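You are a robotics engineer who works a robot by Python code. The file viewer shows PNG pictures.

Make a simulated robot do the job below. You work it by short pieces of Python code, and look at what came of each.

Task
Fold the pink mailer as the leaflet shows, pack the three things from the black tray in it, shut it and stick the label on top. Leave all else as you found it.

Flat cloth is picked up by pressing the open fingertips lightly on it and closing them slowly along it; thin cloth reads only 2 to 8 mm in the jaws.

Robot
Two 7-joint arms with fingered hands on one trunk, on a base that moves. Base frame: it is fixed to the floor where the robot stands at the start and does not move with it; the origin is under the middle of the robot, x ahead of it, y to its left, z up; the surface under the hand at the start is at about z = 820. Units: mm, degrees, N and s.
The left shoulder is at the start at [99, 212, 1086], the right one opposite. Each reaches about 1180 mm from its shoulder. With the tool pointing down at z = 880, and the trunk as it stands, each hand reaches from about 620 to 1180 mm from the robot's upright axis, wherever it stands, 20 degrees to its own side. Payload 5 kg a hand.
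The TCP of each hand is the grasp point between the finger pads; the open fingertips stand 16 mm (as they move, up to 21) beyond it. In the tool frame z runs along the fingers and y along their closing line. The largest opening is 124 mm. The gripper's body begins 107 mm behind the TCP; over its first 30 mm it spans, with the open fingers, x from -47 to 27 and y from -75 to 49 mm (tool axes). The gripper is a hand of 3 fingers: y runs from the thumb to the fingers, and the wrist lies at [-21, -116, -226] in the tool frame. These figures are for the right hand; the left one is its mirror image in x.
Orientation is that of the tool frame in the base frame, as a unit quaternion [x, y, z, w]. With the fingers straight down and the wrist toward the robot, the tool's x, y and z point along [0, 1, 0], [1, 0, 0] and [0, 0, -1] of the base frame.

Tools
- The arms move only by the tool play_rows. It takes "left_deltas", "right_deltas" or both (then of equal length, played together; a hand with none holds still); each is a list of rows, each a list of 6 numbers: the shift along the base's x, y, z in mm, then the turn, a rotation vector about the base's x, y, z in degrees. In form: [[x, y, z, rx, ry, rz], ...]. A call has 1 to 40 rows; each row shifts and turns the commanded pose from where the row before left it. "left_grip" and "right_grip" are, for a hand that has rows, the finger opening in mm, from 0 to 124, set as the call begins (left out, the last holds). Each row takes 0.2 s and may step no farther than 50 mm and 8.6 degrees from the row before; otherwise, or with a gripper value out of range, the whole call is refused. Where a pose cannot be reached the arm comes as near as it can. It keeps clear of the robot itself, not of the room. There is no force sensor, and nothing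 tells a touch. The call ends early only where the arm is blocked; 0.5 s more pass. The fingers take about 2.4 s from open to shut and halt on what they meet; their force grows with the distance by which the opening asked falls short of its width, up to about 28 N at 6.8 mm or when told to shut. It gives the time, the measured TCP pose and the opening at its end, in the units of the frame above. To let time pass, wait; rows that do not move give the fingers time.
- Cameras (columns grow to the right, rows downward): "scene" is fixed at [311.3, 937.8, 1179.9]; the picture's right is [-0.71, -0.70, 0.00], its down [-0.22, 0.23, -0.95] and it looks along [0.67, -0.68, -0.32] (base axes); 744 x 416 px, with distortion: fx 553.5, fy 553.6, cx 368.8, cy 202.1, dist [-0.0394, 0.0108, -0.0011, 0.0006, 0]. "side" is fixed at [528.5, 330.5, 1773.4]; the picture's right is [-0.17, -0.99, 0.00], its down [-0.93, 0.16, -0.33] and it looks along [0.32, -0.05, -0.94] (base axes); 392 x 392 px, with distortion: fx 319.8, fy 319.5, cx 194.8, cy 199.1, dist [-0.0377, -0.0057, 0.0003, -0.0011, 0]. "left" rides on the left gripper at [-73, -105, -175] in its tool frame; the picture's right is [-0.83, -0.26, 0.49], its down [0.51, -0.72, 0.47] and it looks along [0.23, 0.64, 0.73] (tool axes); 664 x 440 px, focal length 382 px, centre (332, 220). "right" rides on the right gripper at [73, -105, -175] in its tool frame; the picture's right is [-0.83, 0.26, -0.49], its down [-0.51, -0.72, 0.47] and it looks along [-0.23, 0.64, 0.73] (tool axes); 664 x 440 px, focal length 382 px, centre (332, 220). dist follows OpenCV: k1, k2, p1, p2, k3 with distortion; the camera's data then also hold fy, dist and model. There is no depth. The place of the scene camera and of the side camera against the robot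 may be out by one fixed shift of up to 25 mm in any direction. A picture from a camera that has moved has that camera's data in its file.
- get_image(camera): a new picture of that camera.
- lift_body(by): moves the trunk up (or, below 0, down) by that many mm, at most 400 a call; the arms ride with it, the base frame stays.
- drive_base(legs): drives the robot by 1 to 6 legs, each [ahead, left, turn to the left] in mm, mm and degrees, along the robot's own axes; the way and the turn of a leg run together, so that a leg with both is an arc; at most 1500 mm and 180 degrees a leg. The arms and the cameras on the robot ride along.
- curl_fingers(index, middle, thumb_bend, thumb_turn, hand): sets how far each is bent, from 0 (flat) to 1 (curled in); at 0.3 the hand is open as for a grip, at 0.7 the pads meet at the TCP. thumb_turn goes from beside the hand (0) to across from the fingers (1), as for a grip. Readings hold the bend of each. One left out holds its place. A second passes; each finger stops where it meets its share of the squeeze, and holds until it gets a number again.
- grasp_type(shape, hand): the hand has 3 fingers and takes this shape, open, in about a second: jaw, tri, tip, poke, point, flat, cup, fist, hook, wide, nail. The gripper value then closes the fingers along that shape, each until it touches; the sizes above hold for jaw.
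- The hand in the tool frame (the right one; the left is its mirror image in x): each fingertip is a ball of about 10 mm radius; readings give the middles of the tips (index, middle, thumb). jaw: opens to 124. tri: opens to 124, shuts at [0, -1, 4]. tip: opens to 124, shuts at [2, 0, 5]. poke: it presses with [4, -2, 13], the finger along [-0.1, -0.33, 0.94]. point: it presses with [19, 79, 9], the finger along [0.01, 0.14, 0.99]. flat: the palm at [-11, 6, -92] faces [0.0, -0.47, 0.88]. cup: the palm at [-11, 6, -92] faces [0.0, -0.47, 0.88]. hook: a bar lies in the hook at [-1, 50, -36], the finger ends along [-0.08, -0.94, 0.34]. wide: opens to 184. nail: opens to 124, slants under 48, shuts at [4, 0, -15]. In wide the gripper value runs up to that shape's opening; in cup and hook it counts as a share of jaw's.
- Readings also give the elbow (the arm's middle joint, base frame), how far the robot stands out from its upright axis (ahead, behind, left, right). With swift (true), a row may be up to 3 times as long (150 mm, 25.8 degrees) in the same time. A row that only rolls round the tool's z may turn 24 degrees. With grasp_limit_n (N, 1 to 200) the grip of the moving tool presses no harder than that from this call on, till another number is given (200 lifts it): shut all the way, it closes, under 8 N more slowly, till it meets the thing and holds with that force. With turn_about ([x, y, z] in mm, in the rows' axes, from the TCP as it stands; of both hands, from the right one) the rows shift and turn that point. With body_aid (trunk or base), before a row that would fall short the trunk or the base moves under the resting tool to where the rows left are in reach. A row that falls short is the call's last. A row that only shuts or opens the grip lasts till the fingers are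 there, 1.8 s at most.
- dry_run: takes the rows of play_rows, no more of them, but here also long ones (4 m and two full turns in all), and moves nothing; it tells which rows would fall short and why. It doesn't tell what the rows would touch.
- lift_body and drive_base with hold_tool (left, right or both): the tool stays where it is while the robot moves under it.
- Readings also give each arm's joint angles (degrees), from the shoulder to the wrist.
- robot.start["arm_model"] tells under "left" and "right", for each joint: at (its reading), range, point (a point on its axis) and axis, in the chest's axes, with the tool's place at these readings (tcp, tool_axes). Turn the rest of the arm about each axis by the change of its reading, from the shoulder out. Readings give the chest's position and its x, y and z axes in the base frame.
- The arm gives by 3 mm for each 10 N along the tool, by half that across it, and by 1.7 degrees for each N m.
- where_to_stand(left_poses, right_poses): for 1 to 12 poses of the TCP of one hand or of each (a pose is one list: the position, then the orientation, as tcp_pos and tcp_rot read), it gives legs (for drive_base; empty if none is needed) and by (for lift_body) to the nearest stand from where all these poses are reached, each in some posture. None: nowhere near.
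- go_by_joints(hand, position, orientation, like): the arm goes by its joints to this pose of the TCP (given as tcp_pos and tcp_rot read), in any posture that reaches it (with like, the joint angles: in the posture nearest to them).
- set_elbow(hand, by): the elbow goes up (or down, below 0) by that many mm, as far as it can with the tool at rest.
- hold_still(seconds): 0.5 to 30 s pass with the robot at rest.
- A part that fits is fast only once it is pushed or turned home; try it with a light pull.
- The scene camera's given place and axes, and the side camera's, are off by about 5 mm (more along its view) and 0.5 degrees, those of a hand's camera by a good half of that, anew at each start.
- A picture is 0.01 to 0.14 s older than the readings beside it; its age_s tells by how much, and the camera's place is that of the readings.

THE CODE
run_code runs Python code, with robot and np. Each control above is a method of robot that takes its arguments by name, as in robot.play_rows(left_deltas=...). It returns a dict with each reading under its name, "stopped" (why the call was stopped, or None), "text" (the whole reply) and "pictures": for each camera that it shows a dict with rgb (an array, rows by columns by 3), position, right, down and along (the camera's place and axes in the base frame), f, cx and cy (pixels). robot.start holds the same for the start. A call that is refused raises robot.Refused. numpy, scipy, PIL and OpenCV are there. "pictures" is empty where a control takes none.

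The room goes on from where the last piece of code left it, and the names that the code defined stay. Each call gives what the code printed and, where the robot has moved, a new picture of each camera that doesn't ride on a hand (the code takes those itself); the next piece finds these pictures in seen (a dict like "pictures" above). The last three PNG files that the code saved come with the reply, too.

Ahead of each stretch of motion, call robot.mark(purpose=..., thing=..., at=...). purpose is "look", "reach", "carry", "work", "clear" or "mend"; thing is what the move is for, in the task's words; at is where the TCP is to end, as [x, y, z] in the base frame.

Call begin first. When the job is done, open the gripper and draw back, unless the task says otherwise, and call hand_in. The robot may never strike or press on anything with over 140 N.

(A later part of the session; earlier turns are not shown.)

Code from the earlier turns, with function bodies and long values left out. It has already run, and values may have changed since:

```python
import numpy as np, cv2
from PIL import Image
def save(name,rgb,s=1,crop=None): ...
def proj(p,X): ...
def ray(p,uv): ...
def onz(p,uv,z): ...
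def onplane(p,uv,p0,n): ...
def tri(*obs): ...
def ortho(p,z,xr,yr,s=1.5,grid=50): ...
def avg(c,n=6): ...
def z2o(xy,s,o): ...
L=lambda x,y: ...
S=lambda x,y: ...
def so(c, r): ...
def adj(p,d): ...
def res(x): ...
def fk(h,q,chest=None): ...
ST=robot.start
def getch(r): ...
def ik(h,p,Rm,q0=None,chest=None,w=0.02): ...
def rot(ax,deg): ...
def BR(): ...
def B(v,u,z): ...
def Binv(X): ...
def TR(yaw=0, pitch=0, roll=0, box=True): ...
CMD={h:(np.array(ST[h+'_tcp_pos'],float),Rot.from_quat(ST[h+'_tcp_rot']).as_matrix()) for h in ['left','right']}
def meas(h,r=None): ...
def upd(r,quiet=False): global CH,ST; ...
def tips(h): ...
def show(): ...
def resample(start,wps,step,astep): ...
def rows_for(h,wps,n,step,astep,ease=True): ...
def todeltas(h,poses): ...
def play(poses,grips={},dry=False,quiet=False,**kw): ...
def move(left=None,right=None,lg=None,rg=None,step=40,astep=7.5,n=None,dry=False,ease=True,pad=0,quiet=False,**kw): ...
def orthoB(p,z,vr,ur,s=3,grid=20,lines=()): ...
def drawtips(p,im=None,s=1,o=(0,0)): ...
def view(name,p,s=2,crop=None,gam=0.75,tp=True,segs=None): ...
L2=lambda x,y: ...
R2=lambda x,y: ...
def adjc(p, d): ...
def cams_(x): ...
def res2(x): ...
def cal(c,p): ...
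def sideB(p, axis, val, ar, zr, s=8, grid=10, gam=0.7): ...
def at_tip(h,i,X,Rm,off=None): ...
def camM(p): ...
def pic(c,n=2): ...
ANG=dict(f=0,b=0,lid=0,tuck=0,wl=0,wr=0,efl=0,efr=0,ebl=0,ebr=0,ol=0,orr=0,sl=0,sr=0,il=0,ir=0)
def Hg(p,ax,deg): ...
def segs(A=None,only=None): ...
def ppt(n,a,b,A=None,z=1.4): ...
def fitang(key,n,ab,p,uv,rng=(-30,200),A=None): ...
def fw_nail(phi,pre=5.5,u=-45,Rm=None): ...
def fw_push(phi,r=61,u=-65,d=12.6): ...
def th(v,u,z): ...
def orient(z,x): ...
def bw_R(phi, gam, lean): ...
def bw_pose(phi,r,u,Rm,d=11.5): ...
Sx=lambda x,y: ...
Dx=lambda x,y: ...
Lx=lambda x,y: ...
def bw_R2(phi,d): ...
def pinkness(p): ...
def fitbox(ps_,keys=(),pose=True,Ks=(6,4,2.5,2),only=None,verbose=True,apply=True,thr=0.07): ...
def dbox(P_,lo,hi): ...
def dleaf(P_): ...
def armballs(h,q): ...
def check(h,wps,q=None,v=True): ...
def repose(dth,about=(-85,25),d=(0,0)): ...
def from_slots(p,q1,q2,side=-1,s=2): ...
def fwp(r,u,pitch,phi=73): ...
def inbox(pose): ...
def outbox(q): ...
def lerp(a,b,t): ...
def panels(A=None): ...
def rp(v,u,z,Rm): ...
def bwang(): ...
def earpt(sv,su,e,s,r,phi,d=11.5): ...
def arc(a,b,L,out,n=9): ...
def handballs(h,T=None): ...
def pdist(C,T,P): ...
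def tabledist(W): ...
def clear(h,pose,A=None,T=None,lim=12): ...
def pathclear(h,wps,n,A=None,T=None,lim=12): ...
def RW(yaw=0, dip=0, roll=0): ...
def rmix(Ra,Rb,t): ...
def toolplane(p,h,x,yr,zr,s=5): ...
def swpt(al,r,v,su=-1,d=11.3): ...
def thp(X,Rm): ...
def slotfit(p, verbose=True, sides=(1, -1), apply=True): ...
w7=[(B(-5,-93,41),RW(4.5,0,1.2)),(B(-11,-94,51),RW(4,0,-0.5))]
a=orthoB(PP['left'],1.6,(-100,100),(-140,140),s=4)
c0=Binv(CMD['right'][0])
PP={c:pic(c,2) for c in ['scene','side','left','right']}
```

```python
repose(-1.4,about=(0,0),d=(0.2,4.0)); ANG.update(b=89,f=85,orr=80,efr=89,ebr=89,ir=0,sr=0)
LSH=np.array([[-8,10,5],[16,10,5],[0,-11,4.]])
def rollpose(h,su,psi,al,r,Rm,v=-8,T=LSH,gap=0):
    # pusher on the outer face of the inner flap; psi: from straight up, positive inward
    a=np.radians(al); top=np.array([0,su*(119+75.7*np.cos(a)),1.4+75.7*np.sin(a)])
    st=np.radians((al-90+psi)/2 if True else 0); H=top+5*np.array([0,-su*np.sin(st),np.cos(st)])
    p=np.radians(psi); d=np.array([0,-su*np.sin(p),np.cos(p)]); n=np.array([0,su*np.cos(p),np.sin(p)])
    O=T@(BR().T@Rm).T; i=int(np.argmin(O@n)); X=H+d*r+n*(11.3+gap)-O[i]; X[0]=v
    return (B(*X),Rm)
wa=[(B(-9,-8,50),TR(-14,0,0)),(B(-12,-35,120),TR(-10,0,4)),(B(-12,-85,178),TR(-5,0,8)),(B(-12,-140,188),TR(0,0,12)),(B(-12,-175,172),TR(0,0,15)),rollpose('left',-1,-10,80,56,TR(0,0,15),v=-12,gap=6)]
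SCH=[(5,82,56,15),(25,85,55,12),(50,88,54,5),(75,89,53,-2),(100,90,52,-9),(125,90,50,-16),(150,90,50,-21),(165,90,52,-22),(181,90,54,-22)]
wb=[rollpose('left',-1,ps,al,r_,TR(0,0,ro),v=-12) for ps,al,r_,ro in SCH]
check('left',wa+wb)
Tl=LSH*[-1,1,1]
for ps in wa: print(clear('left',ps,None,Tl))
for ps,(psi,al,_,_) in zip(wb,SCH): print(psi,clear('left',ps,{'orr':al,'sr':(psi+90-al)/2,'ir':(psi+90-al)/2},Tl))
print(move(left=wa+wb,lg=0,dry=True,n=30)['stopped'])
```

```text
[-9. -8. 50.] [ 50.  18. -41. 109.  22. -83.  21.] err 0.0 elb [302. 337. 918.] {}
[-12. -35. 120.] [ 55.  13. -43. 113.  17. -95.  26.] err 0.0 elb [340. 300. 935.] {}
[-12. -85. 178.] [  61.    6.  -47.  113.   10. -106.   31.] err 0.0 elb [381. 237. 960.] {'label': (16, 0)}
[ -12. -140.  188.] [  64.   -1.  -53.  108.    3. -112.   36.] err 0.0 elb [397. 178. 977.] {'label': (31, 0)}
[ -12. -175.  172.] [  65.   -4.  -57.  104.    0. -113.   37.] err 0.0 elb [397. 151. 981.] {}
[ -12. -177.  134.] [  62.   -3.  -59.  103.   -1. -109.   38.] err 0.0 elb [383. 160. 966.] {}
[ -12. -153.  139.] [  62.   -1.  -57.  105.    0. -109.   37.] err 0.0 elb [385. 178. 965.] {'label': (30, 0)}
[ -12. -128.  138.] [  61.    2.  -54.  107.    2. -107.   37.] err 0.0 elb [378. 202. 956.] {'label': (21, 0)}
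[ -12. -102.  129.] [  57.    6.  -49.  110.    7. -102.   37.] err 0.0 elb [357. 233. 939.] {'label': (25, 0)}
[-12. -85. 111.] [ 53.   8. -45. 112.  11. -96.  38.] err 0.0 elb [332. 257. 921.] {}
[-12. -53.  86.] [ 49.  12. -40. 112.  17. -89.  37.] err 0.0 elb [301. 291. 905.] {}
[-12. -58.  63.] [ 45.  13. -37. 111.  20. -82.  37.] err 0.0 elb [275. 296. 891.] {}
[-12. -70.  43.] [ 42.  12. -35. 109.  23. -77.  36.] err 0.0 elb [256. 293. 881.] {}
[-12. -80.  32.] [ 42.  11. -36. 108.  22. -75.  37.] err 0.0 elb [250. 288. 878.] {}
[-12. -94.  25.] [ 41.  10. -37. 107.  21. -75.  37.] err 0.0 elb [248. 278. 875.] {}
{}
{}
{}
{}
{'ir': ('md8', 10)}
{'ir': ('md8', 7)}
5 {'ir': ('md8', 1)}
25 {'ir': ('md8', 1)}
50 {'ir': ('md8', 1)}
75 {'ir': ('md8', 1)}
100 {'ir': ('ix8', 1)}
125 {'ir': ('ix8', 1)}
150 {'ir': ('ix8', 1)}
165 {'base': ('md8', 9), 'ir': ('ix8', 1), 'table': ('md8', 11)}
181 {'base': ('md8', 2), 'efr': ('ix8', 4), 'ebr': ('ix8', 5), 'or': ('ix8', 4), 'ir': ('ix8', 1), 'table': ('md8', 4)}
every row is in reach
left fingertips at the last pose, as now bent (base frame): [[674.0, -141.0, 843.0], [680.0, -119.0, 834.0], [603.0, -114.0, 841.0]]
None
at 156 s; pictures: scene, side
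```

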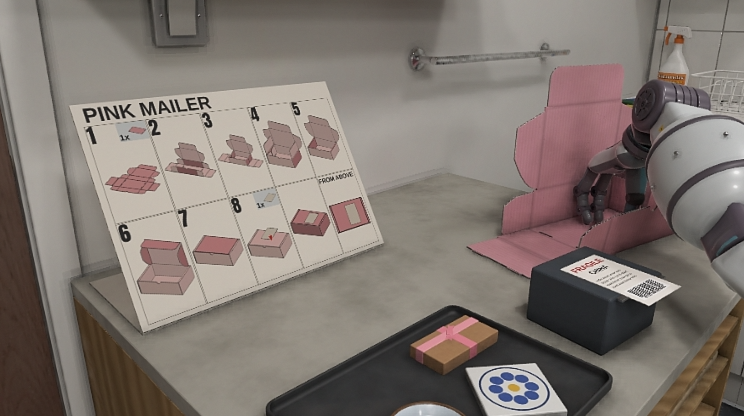

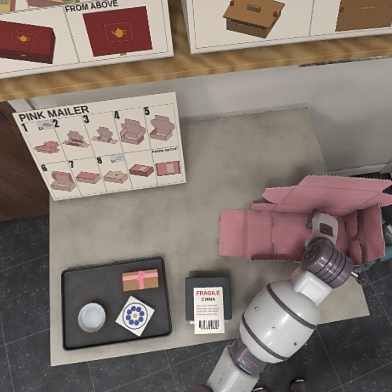

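```python
robot.mark(purpose='reach',thing='pink mailer: right inner flap',at=wa[-1][0].tolist())
r=move(left=[(B(-8,-6,32),TR(-15,0,0))]+wa[:2],lg=0,n=6,grasp_limit_n=12)
upd(robot.set_elbow(hand='left',by=45))
PP={c:pic(c,2) for c in ['scene','side','left','right']}
view('a.png',PP['scene'],3,crop=(420,0,744,320),segs=segs(ANG))
view('b.png',PP['left'],1.5,segs=segs(ANG))
view('c.png',PP['side'],5,crop=(200,110,392,310),segs=segs(ANG))
check('left',wa[2:]+wb)
```

```text
t 157.4
left box [-13.2 -34.1 119.9] err [-1.2  0.9 -0.1] [ 0.  -0.1  0.4] w 11.3 tips [[-0.8, -43.9, 113.7], [6.2, -21.3, 116.3], [-29.6, -31.0, 116.3]] elb [345.6, 305.1, 934.7] q [55.0, 14.0, -44.0, 114.0, 17.0, -95.0, 26.0]
right box [  -7.6 -103.8   48.5] err [ 2.2  0.2 -1. ] [ 0.  -0.2 -0.1] w 167.1 tips [[85.3, -111.6, 55.0], [80.8, -100.6, 32.1], [-96.6, -114.6, 41.9]] elb [62.9, -452.7, 894.1] q [17.0, 31.0, -15.0, 101.0, 120.0, -24.0, -0.0]
t 158.5
left box [-13.4 -34.2 120. ] err [-1.4  0.8  0. ] [ 0.1 -0.   0.4] w 0.2 tips [[-9.1, -42.5, 114.9], [-5.5, -20.0, 118.4], [-19.0, -32.5, 116.5]] elb [372.5, 344.0, 974.6] q [61.0, 19.0, -51.0, 114.0, 22.0, -92.0, 35.0]
right box [  -7.5 -104.    48.5] err [ 2.3  0.  -1. ] [-0.  -0.1  0.1] w 167.1 tips [[85.4, -110.8, 56.8], [80.8, -100.5, 32.1], [-96.5, -115.1, 42.0]] elb [62.9, -452.7, 894.1] q [17.0, 31.0, -15.0, 101.0, 120.0, -24.0, -0.0]
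[-12. -85. 178.] [  67.   11.  -54.  113.   18. -104.   40.] err 0.0 elb [413. 276. 997.] {'label': (25, 0)}
[ -12. -140.  188.] [  70.    4.  -59.  108.   12. -112.   44.] err 0.0 elb [ 431.  211. 1012.] {'label': (35, 0)}
[ -12. -175.  172.] [  71.   -0.  -63.  104.    9. -112.   46.] err 0.0 elb [ 432.  179. 1015.] {}
[ -12. -177.  134.] [  69.    1.  -65.  103.    7. -109.   47.] err 0.0 elb [ 420.  187. 1000.] {'label': (34, 0)}
[ -12. -153.  139.] [  69.    3.  -64.  105.    8. -109.   46.] err 0.0 elb [ 421.  206. 1000.] {'label': (28, 0)}
[ -12. -128.  138.] [  67.    6.  -61.  108.   10. -107.   45.] err 0.0 elb [414. 234. 992.] {'label': (20, 0)}
[ -12. -102.  129.] [  64.   11.  -56.  111.   14. -101.   46.] err 0.0 elb [393. 271. 974.] {'label': (17, 0)}
[-12. -85. 111.] [ 60.  14. -52. 112.  17. -94.  46.] err 0.0 elb [368. 300. 956.] {'label': (24, 0)}
[-12. -53.  86.] [ 55.  19. -48. 112.  22. -86.  46.] err 0.0 elb [335. 339. 941.] {}
[-12. -58.  63.] [ 51.  20. -45. 111.  25. -79.  46.] err 0.0 elb [309. 347. 925.] {}
[-12. -70.  43.] [ 48.  19. -44. 109.  26. -73.  46.] err 0.0 elb [292. 346. 913.] {}
[-12. -80.  32.] [ 48.  19. -45. 109.  26. -72.  46.] err 0.0 elb [287. 340. 908.] {'label': (39, 2)}
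[-12. -94.  25.] [ 47.  17. -45. 108.  24. -71.  46.] err 0.0 elb [286. 330. 904.] {}
at 158 s; pictures: scene, side, a.png, b.png, c.png
```

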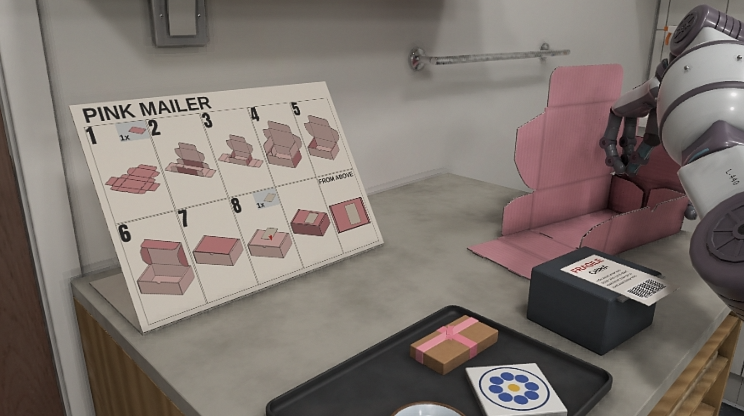

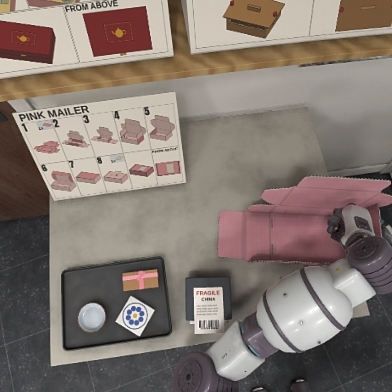

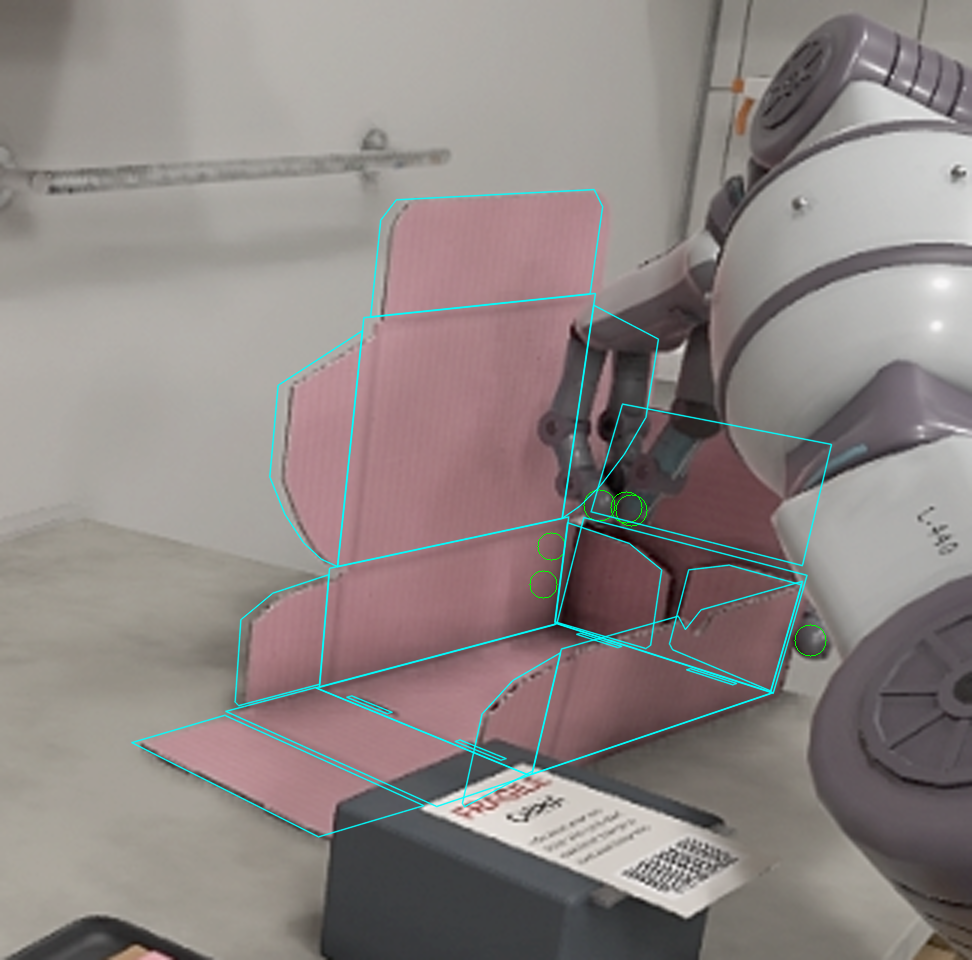

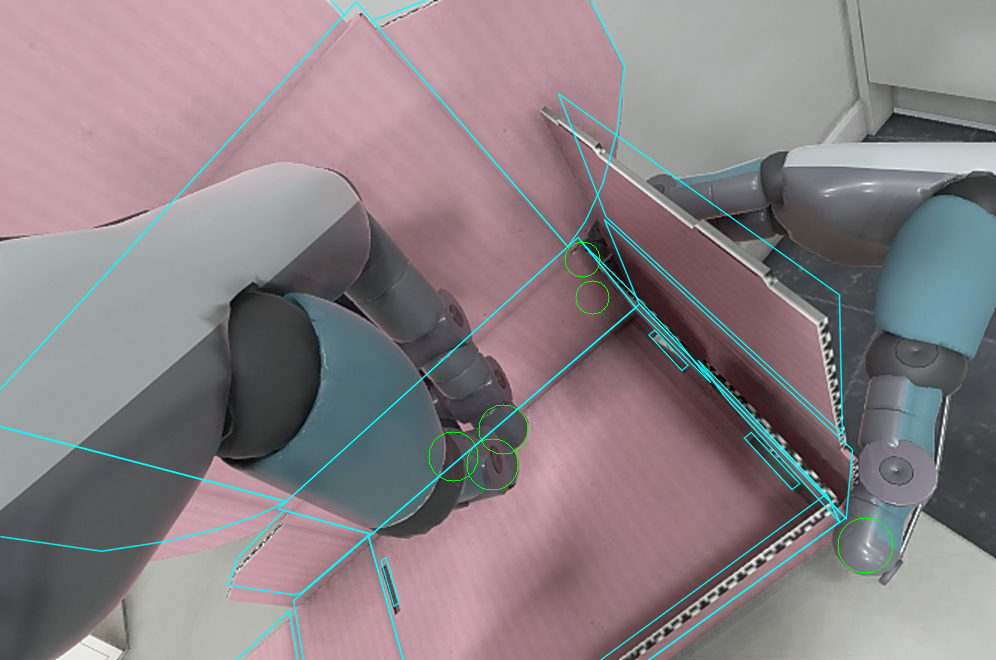

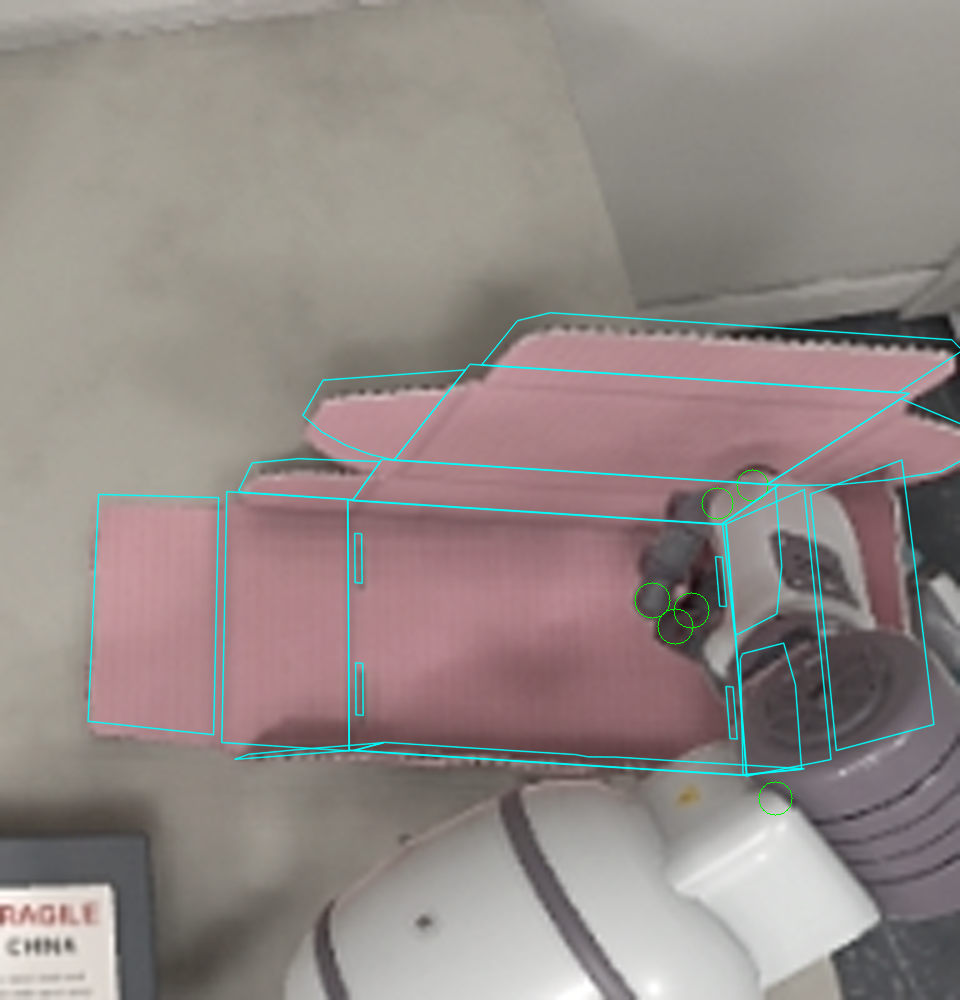

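```python
repose(0.6,about=(0,-119),d=(-0.5,0))
wa2=[(B(-12,-80,178),TR(-7,0,6)),(B(-12,-135,190),TR(-4,0,10)),(B(-12,-170,174),TR(-3,0,13)),rollpose('left',-1,-7,83,56,TR(-3,0,13),v=-12,gap=5)]
r=move(left=wa2,n=8,quiet=True)
SCH=[(8,85,56,13),(28,87,55,10),(50,88,54,4),(72,89,53,-2)]
wb=[rollpose('left',-1,ps,al,r_,TR(-3,0,ro),v=-10) for ps,al,r_,ro in SCH]
robot.mark(purpose='work',thing='pink mailer: roll the right inner flap over the ears',at=B(-5,-94,28).tolist())
r=move(left=wb,n=8)
PP={c:pic(c,2) for c in ['scene','side','left','right']}
ANG.update(orr=88,sr=37,ir=37)
view('a.png',PP['right'],1.5,segs=segs(ANG))
view('b.png',PP['left'],1.5,segs=segs(ANG))
view('c.png',PP['scene'],3,crop=(420,0,744,320),segs=segs(ANG))
```

```text
t 162.6
left box [-10.5 -84.8 115.3] err [-0.5  0.9  1.5] [-0.1 -0.1  0.1] w 0.2 tips [[-5.3, -93.1, 111.1], [-5.2, -69.8, 111.6], [-16.3, -84.2, 111.8]] elb [427.4, 359.2, 1046.9] q [74.0, 22.0, -68.0, 112.0, 29.0, -87.0, 59.0]
right box [  -7.2 -103.5   48.4] err [ 2.   0.5 -1.1] [-0.  -0.1  0.1] w 163.6 tips [[83.9, -110.2, 56.6], [80.5, -102.0, 31.1], [-94.6, -112.8, 42.3]] elb [61.0, -455.0, 895.9] q [17.0, 32.0, -15.0, 101.0, 121.0, -23.0, -1.0]
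at 163 s; pictures: scene, side, a.png, b.png, c.png
```

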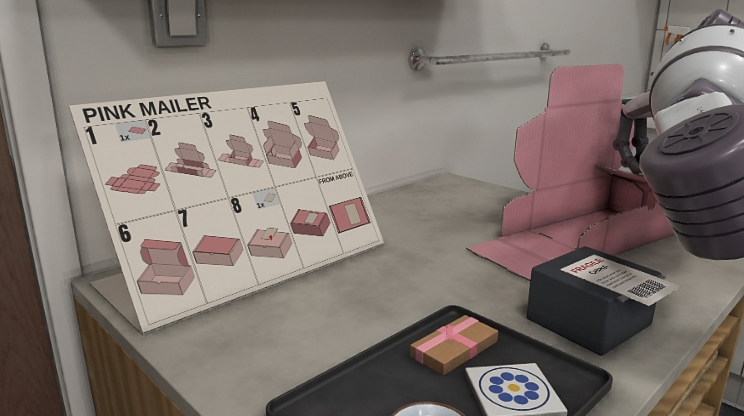

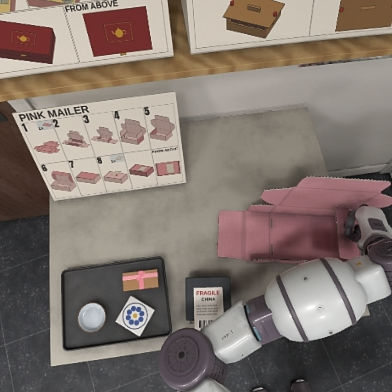

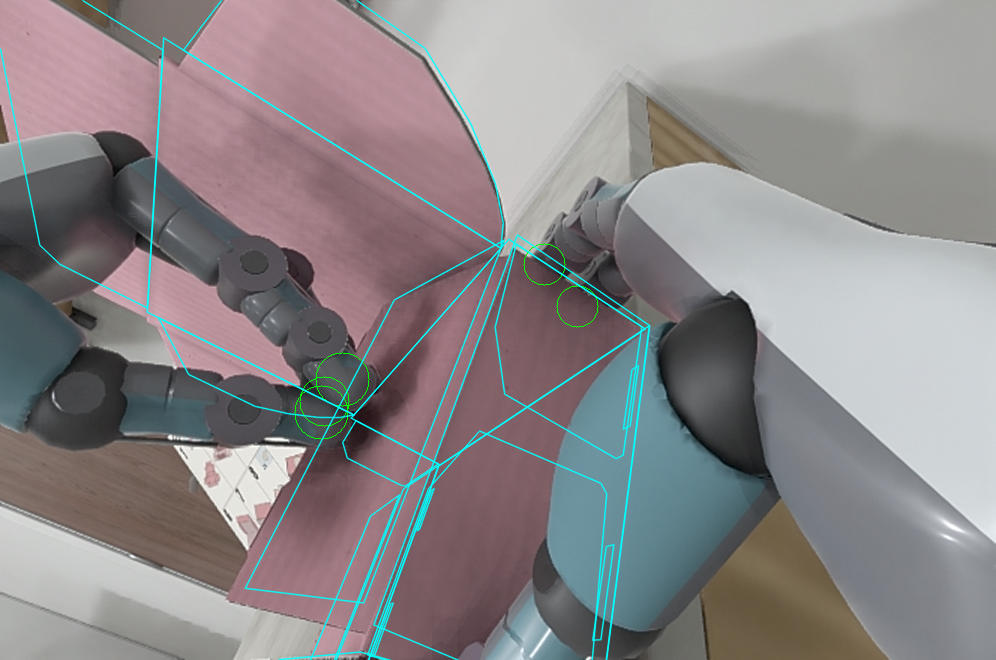

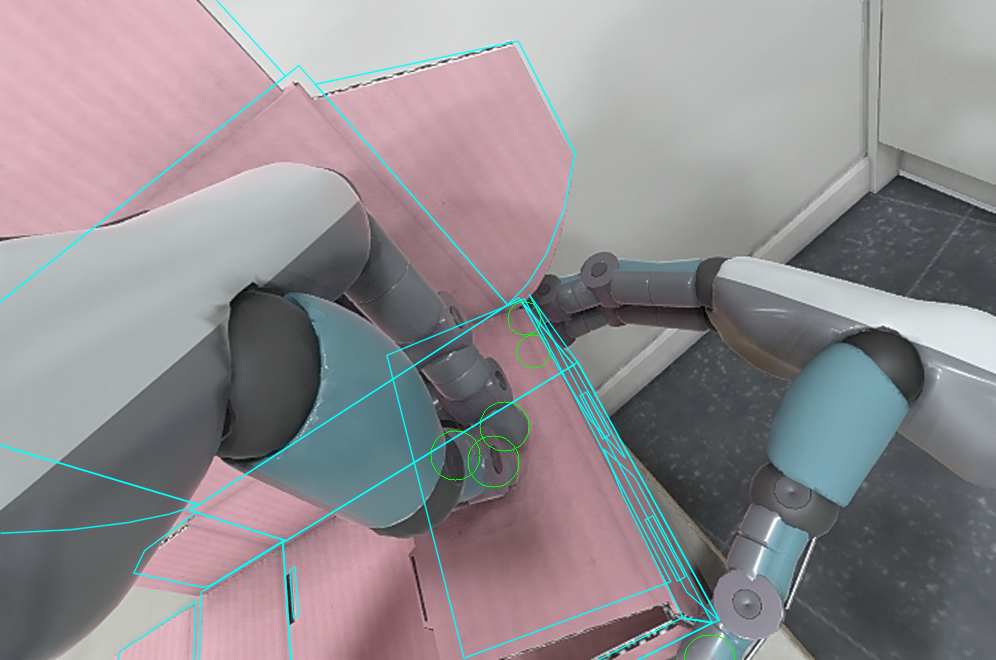

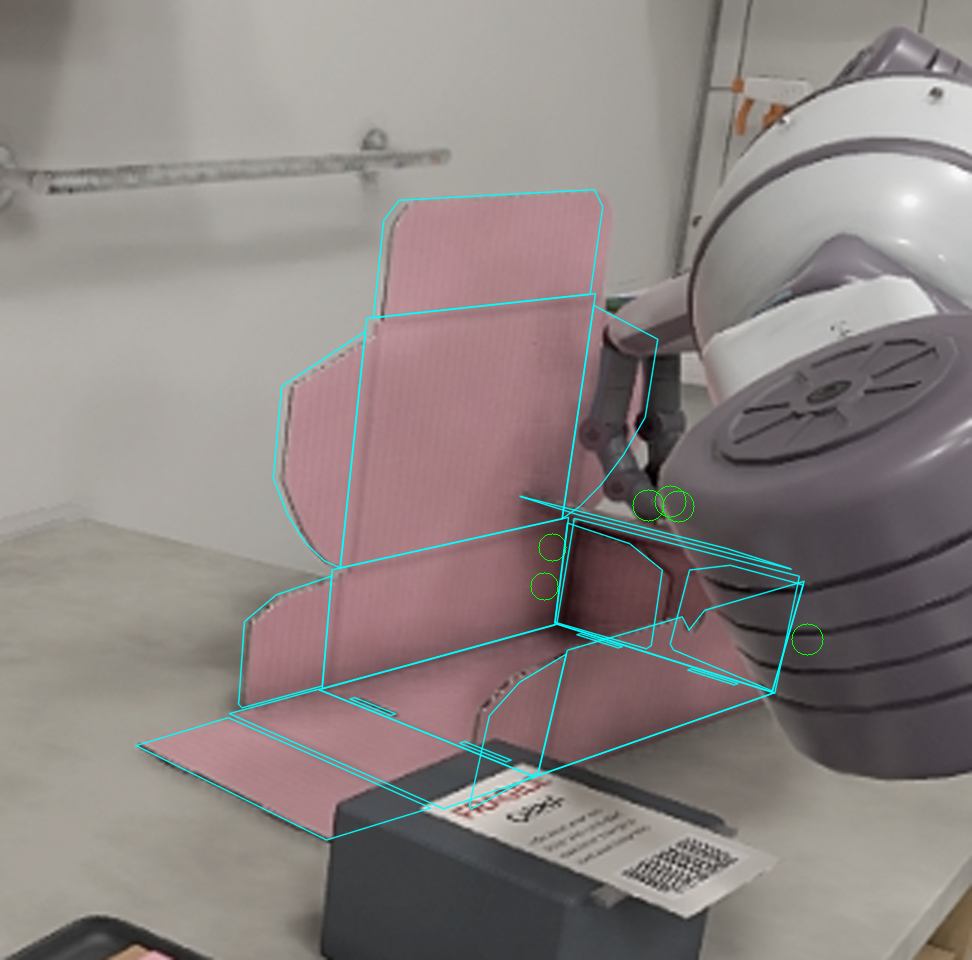

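```python
SCH=[(90,90,52,-6,-9),(108,90,51,-11,-8),(126,90,50,-16,-6),(142,90,49,-19,-5),(155,90,49,-20,-5)]
wb=[rollpose('left',-1,ps,al,r_,TR(-3,0,ro),v=v_) for ps,al,r_,ro,v_ in SCH]
r=move(left=wb,n=9)
PP={c:pic(c,2) for c in ['scene','side','left','right']}
ANG.update(orr=90,sr=77,ir=77)
view('a.png',PP['right'],1.5,segs=segs(ANG))
view('b.png',PP['left'],3,crop=(230,60,664,440),segs=segs(ANG))
view('c.png',PP['scene'],4,crop=(500,100,744,300))
```

```text
t 164.8
left box [ -4.7 -72.4  41.5] err [0.3 1.1 1. ] [ 0.1 -0.1 -0.2] w 0.2 tips [[0.8, -82.0, 39.4], [0.6, -59.2, 33.3], [-10.5, -72.8, 38.0]] elb [365.0, 410.2, 1004.1] q [64.0, 28.0, -63.0, 108.0, 33.0, -64.0, 59.0]
right box [  -7.1 -104.3   48.4] err [ 2.1 -0.3 -1.1] [-0.2 -0.   0.2] w 163.6 tips [[84.0, -110.9, 56.6], [80.6, -102.8, 31.0], [-94.5, -113.7, 42.4]] elb [63.7, -458.2, 897.3] q [17.0, 32.0, -15.0, 101.0, 121.0, -23.0, -1.0]
at 165 s; pictures: scene, side, a.png, b.png, c.png
```

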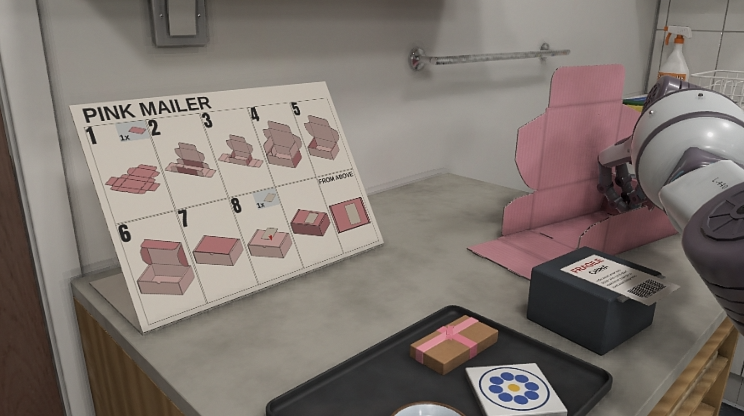

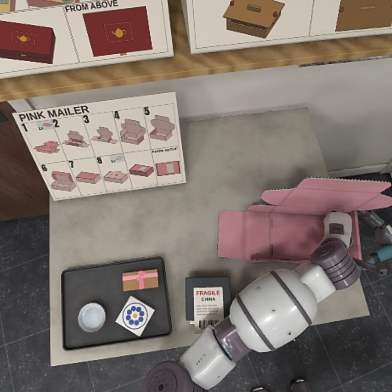

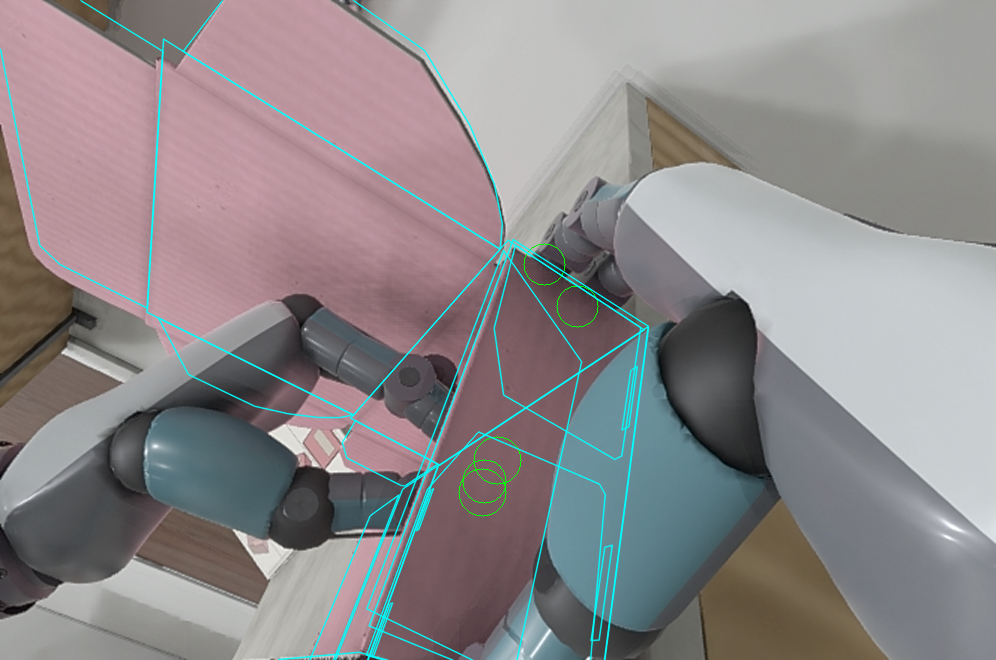

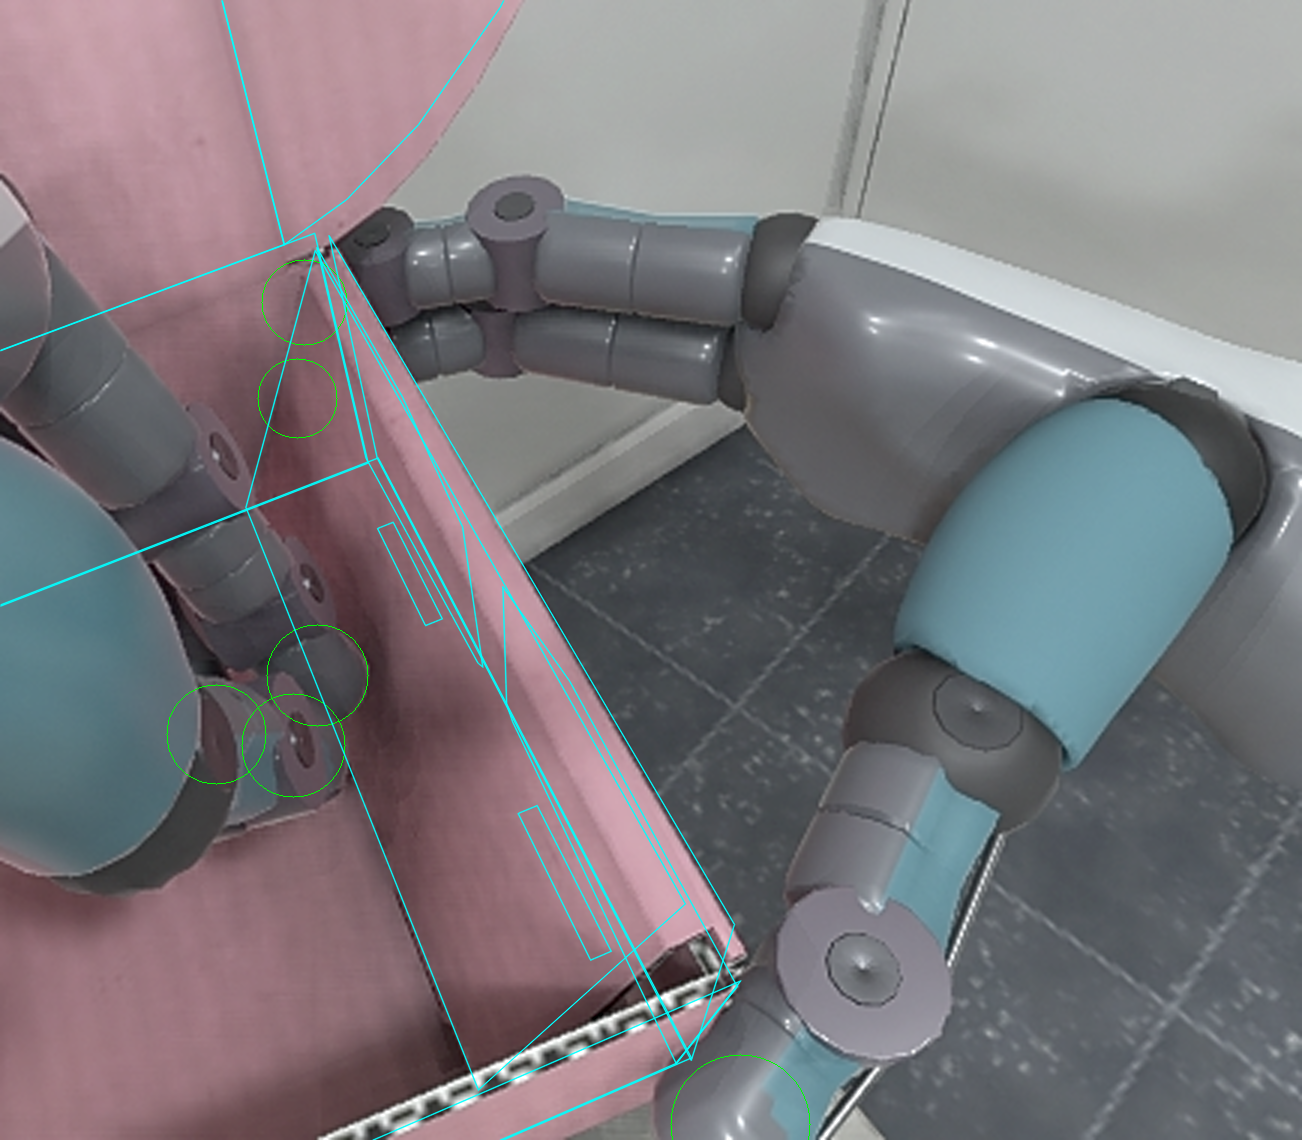

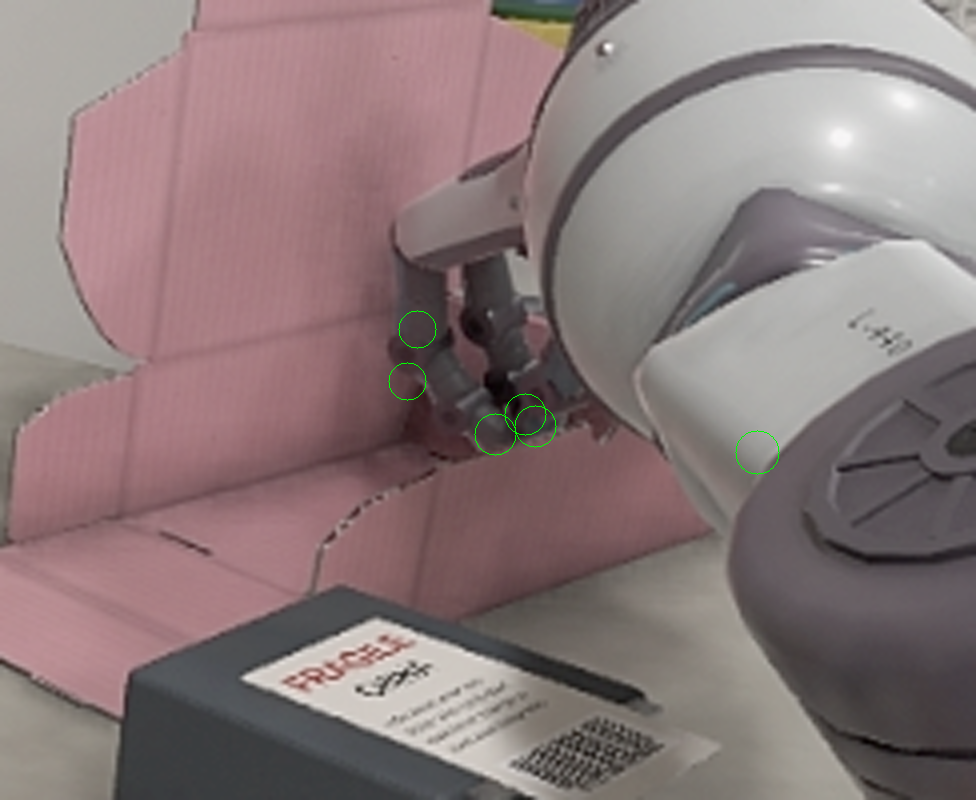

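```python
SCH=[(165,90,50,-20,-5),(174,90,50,-20,-5),(182,90,50,-20,-5)]
wb=[rollpose('left',-1,ps,al,r_,TR(-3,0,ro),v=v_) for ps,al,r_,ro,v_ in SCH]
r=move(left=wb,n=5,pad=1)
PP={c:pic(c,2) for c in ['scene','side','left','right']}
ANG.update(orr=90,sr=90,ir=90)
view('a.png',PP['right'],1.5,segs=segs(ANG))
view('b.png',PP['left'],4,crop=(260,150,560,440))
view('c.png',PP['left'],3,crop=(230,60,664,440),segs=segs(ANG))
```

```text
t 166.2
left box [ -4.  -88.4  33.7] err [1.  6.3 5.1] [ 0.1 -0.4  0.3] w 0.2 tips [[0.6, -99.1, 32.3], [1.2, -75.2, 25.6], [-9.8, -88.9, 30.2]] elb [365.5, 395.5, 992.1] q [63.0, 26.0, -64.0, 107.0, 31.0, -64.0, 60.0]
right box [  -4.8 -109.4   48.3] err [ 4.4 -5.4 -1.2] [-0.4  0.   0.1] w 166.9 tips [[86.4, -116.1, 56.5], [82.8, -107.4, 30.3], [-93.7, -119.8, 40.5]] elb [58.5, -458.6, 899.7] q [17.0, 32.0, -15.0, 101.0, 122.0, -23.0, -1.0]
at 166 s; pictures: scene, side, a.png, b.png, c.png
```

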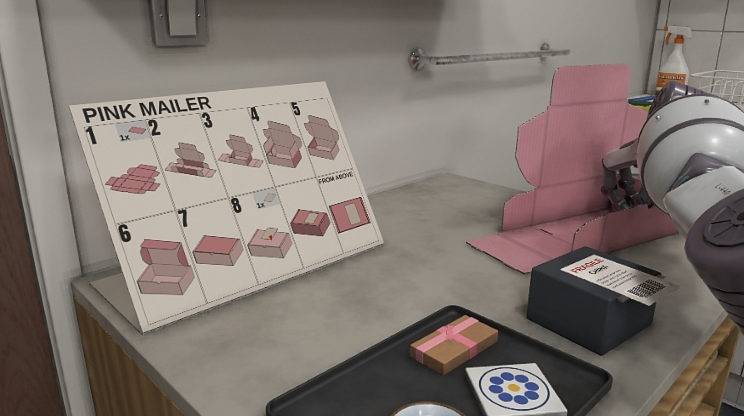

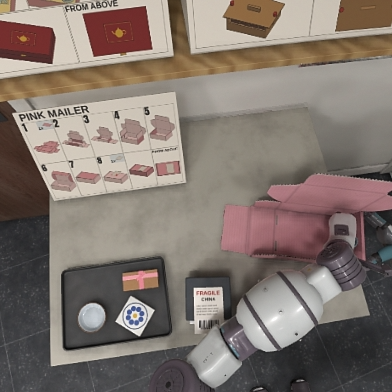

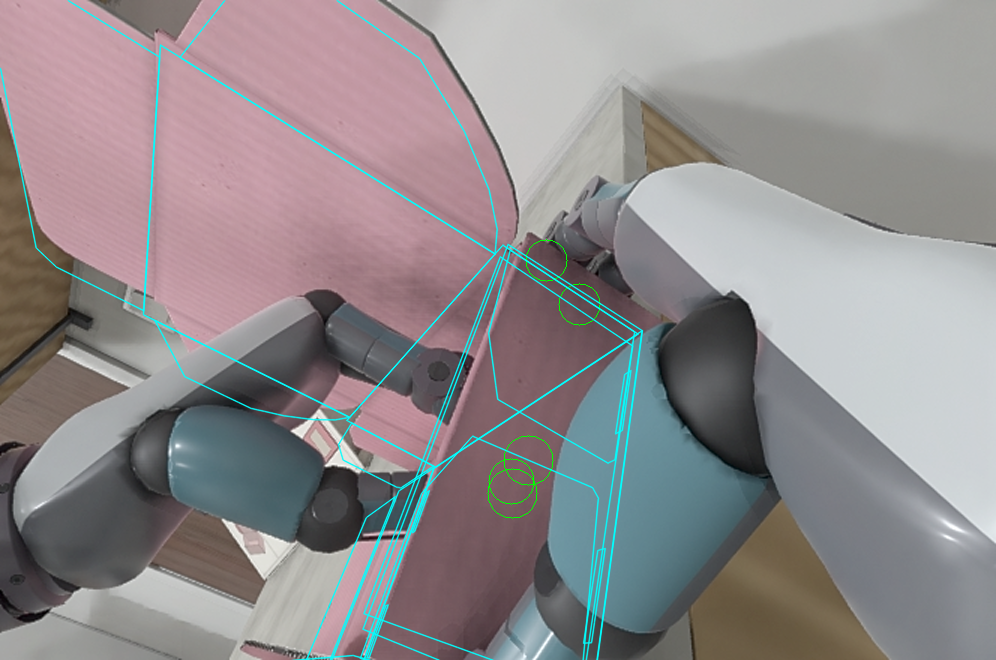

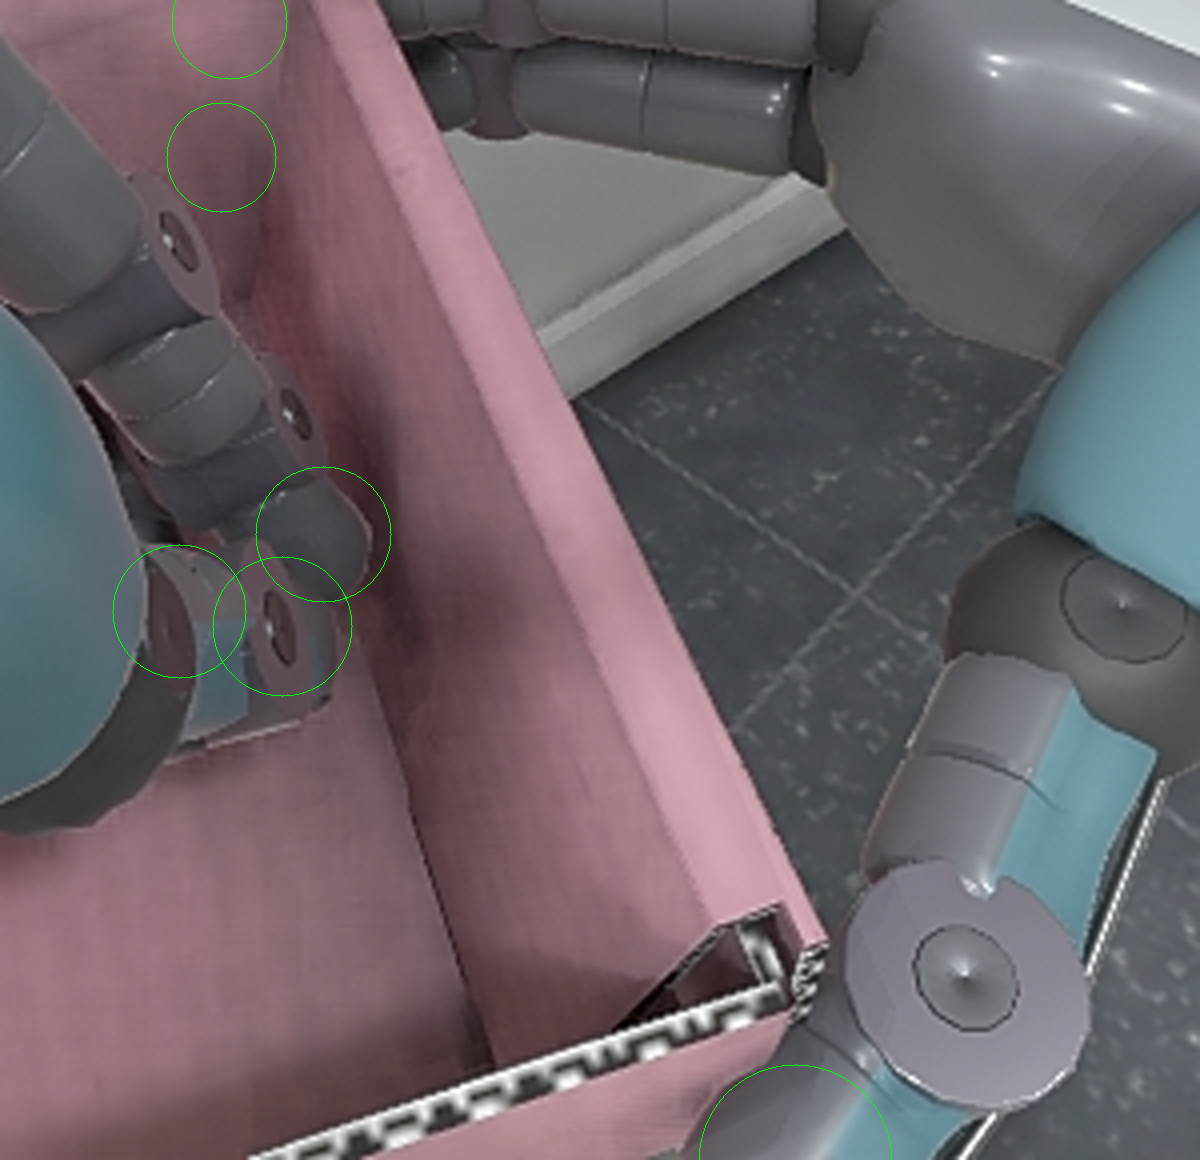

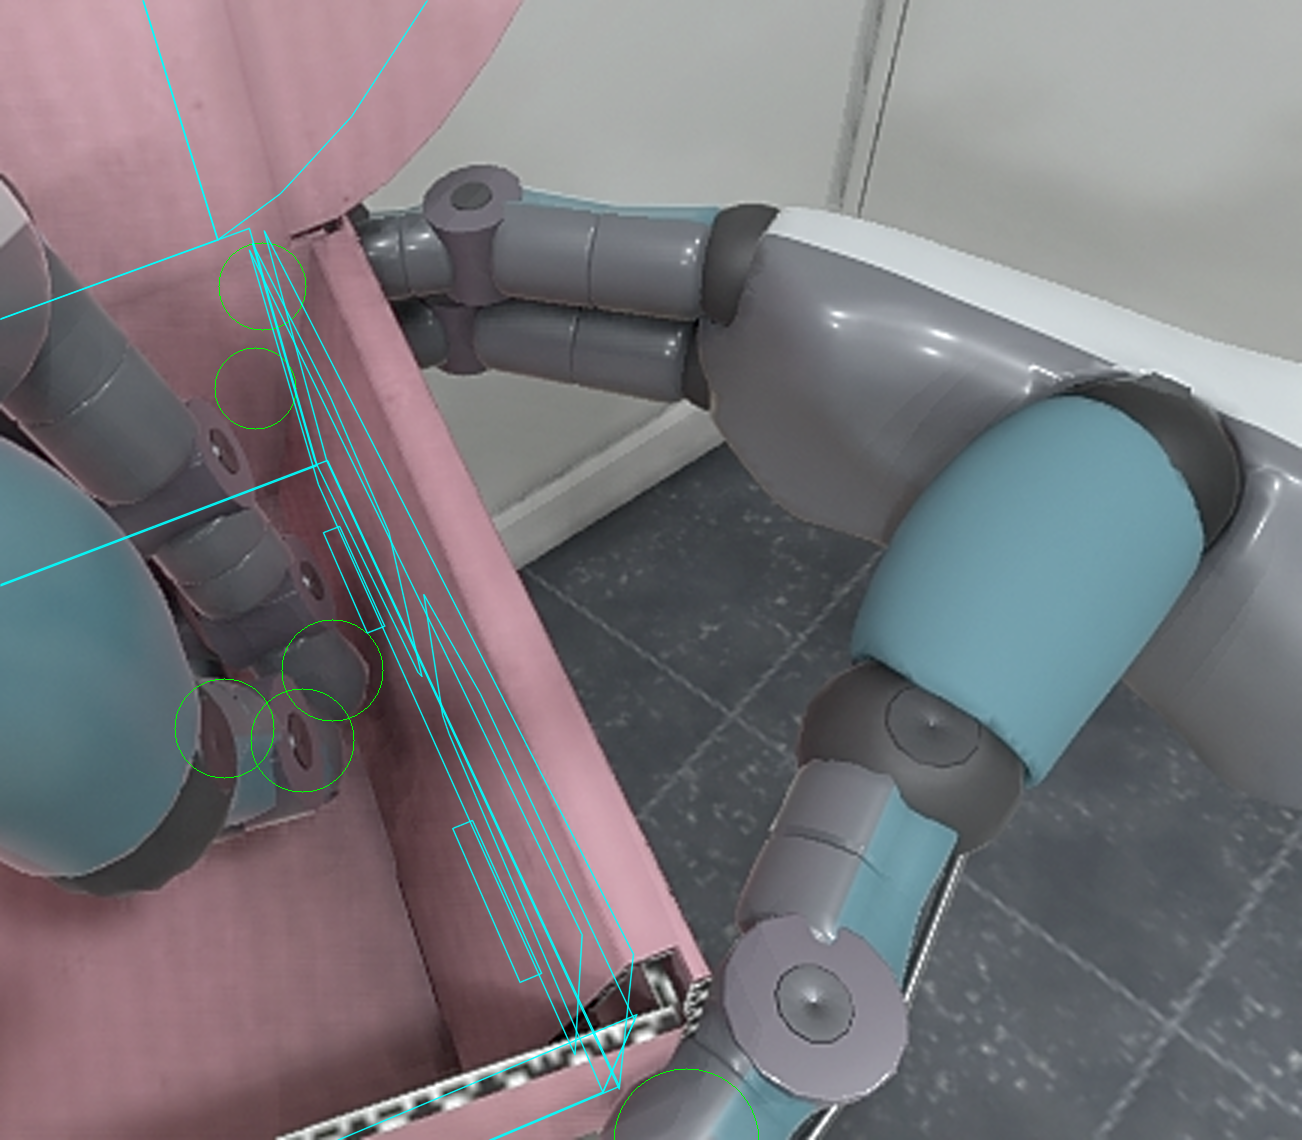

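```python
p=pic('left',6)
view('a.png',p,10,crop=(320,310,440,430),gam=.6,tp=False)
view('b.png',PP['scene'],5,crop=(450,150,700,300),segs=segs(ANG))
q=pic('right',4); view('c.png',q,2,gam=.6)
```

```text
at 166 s; pictures: a.png, b.png, c.png
```

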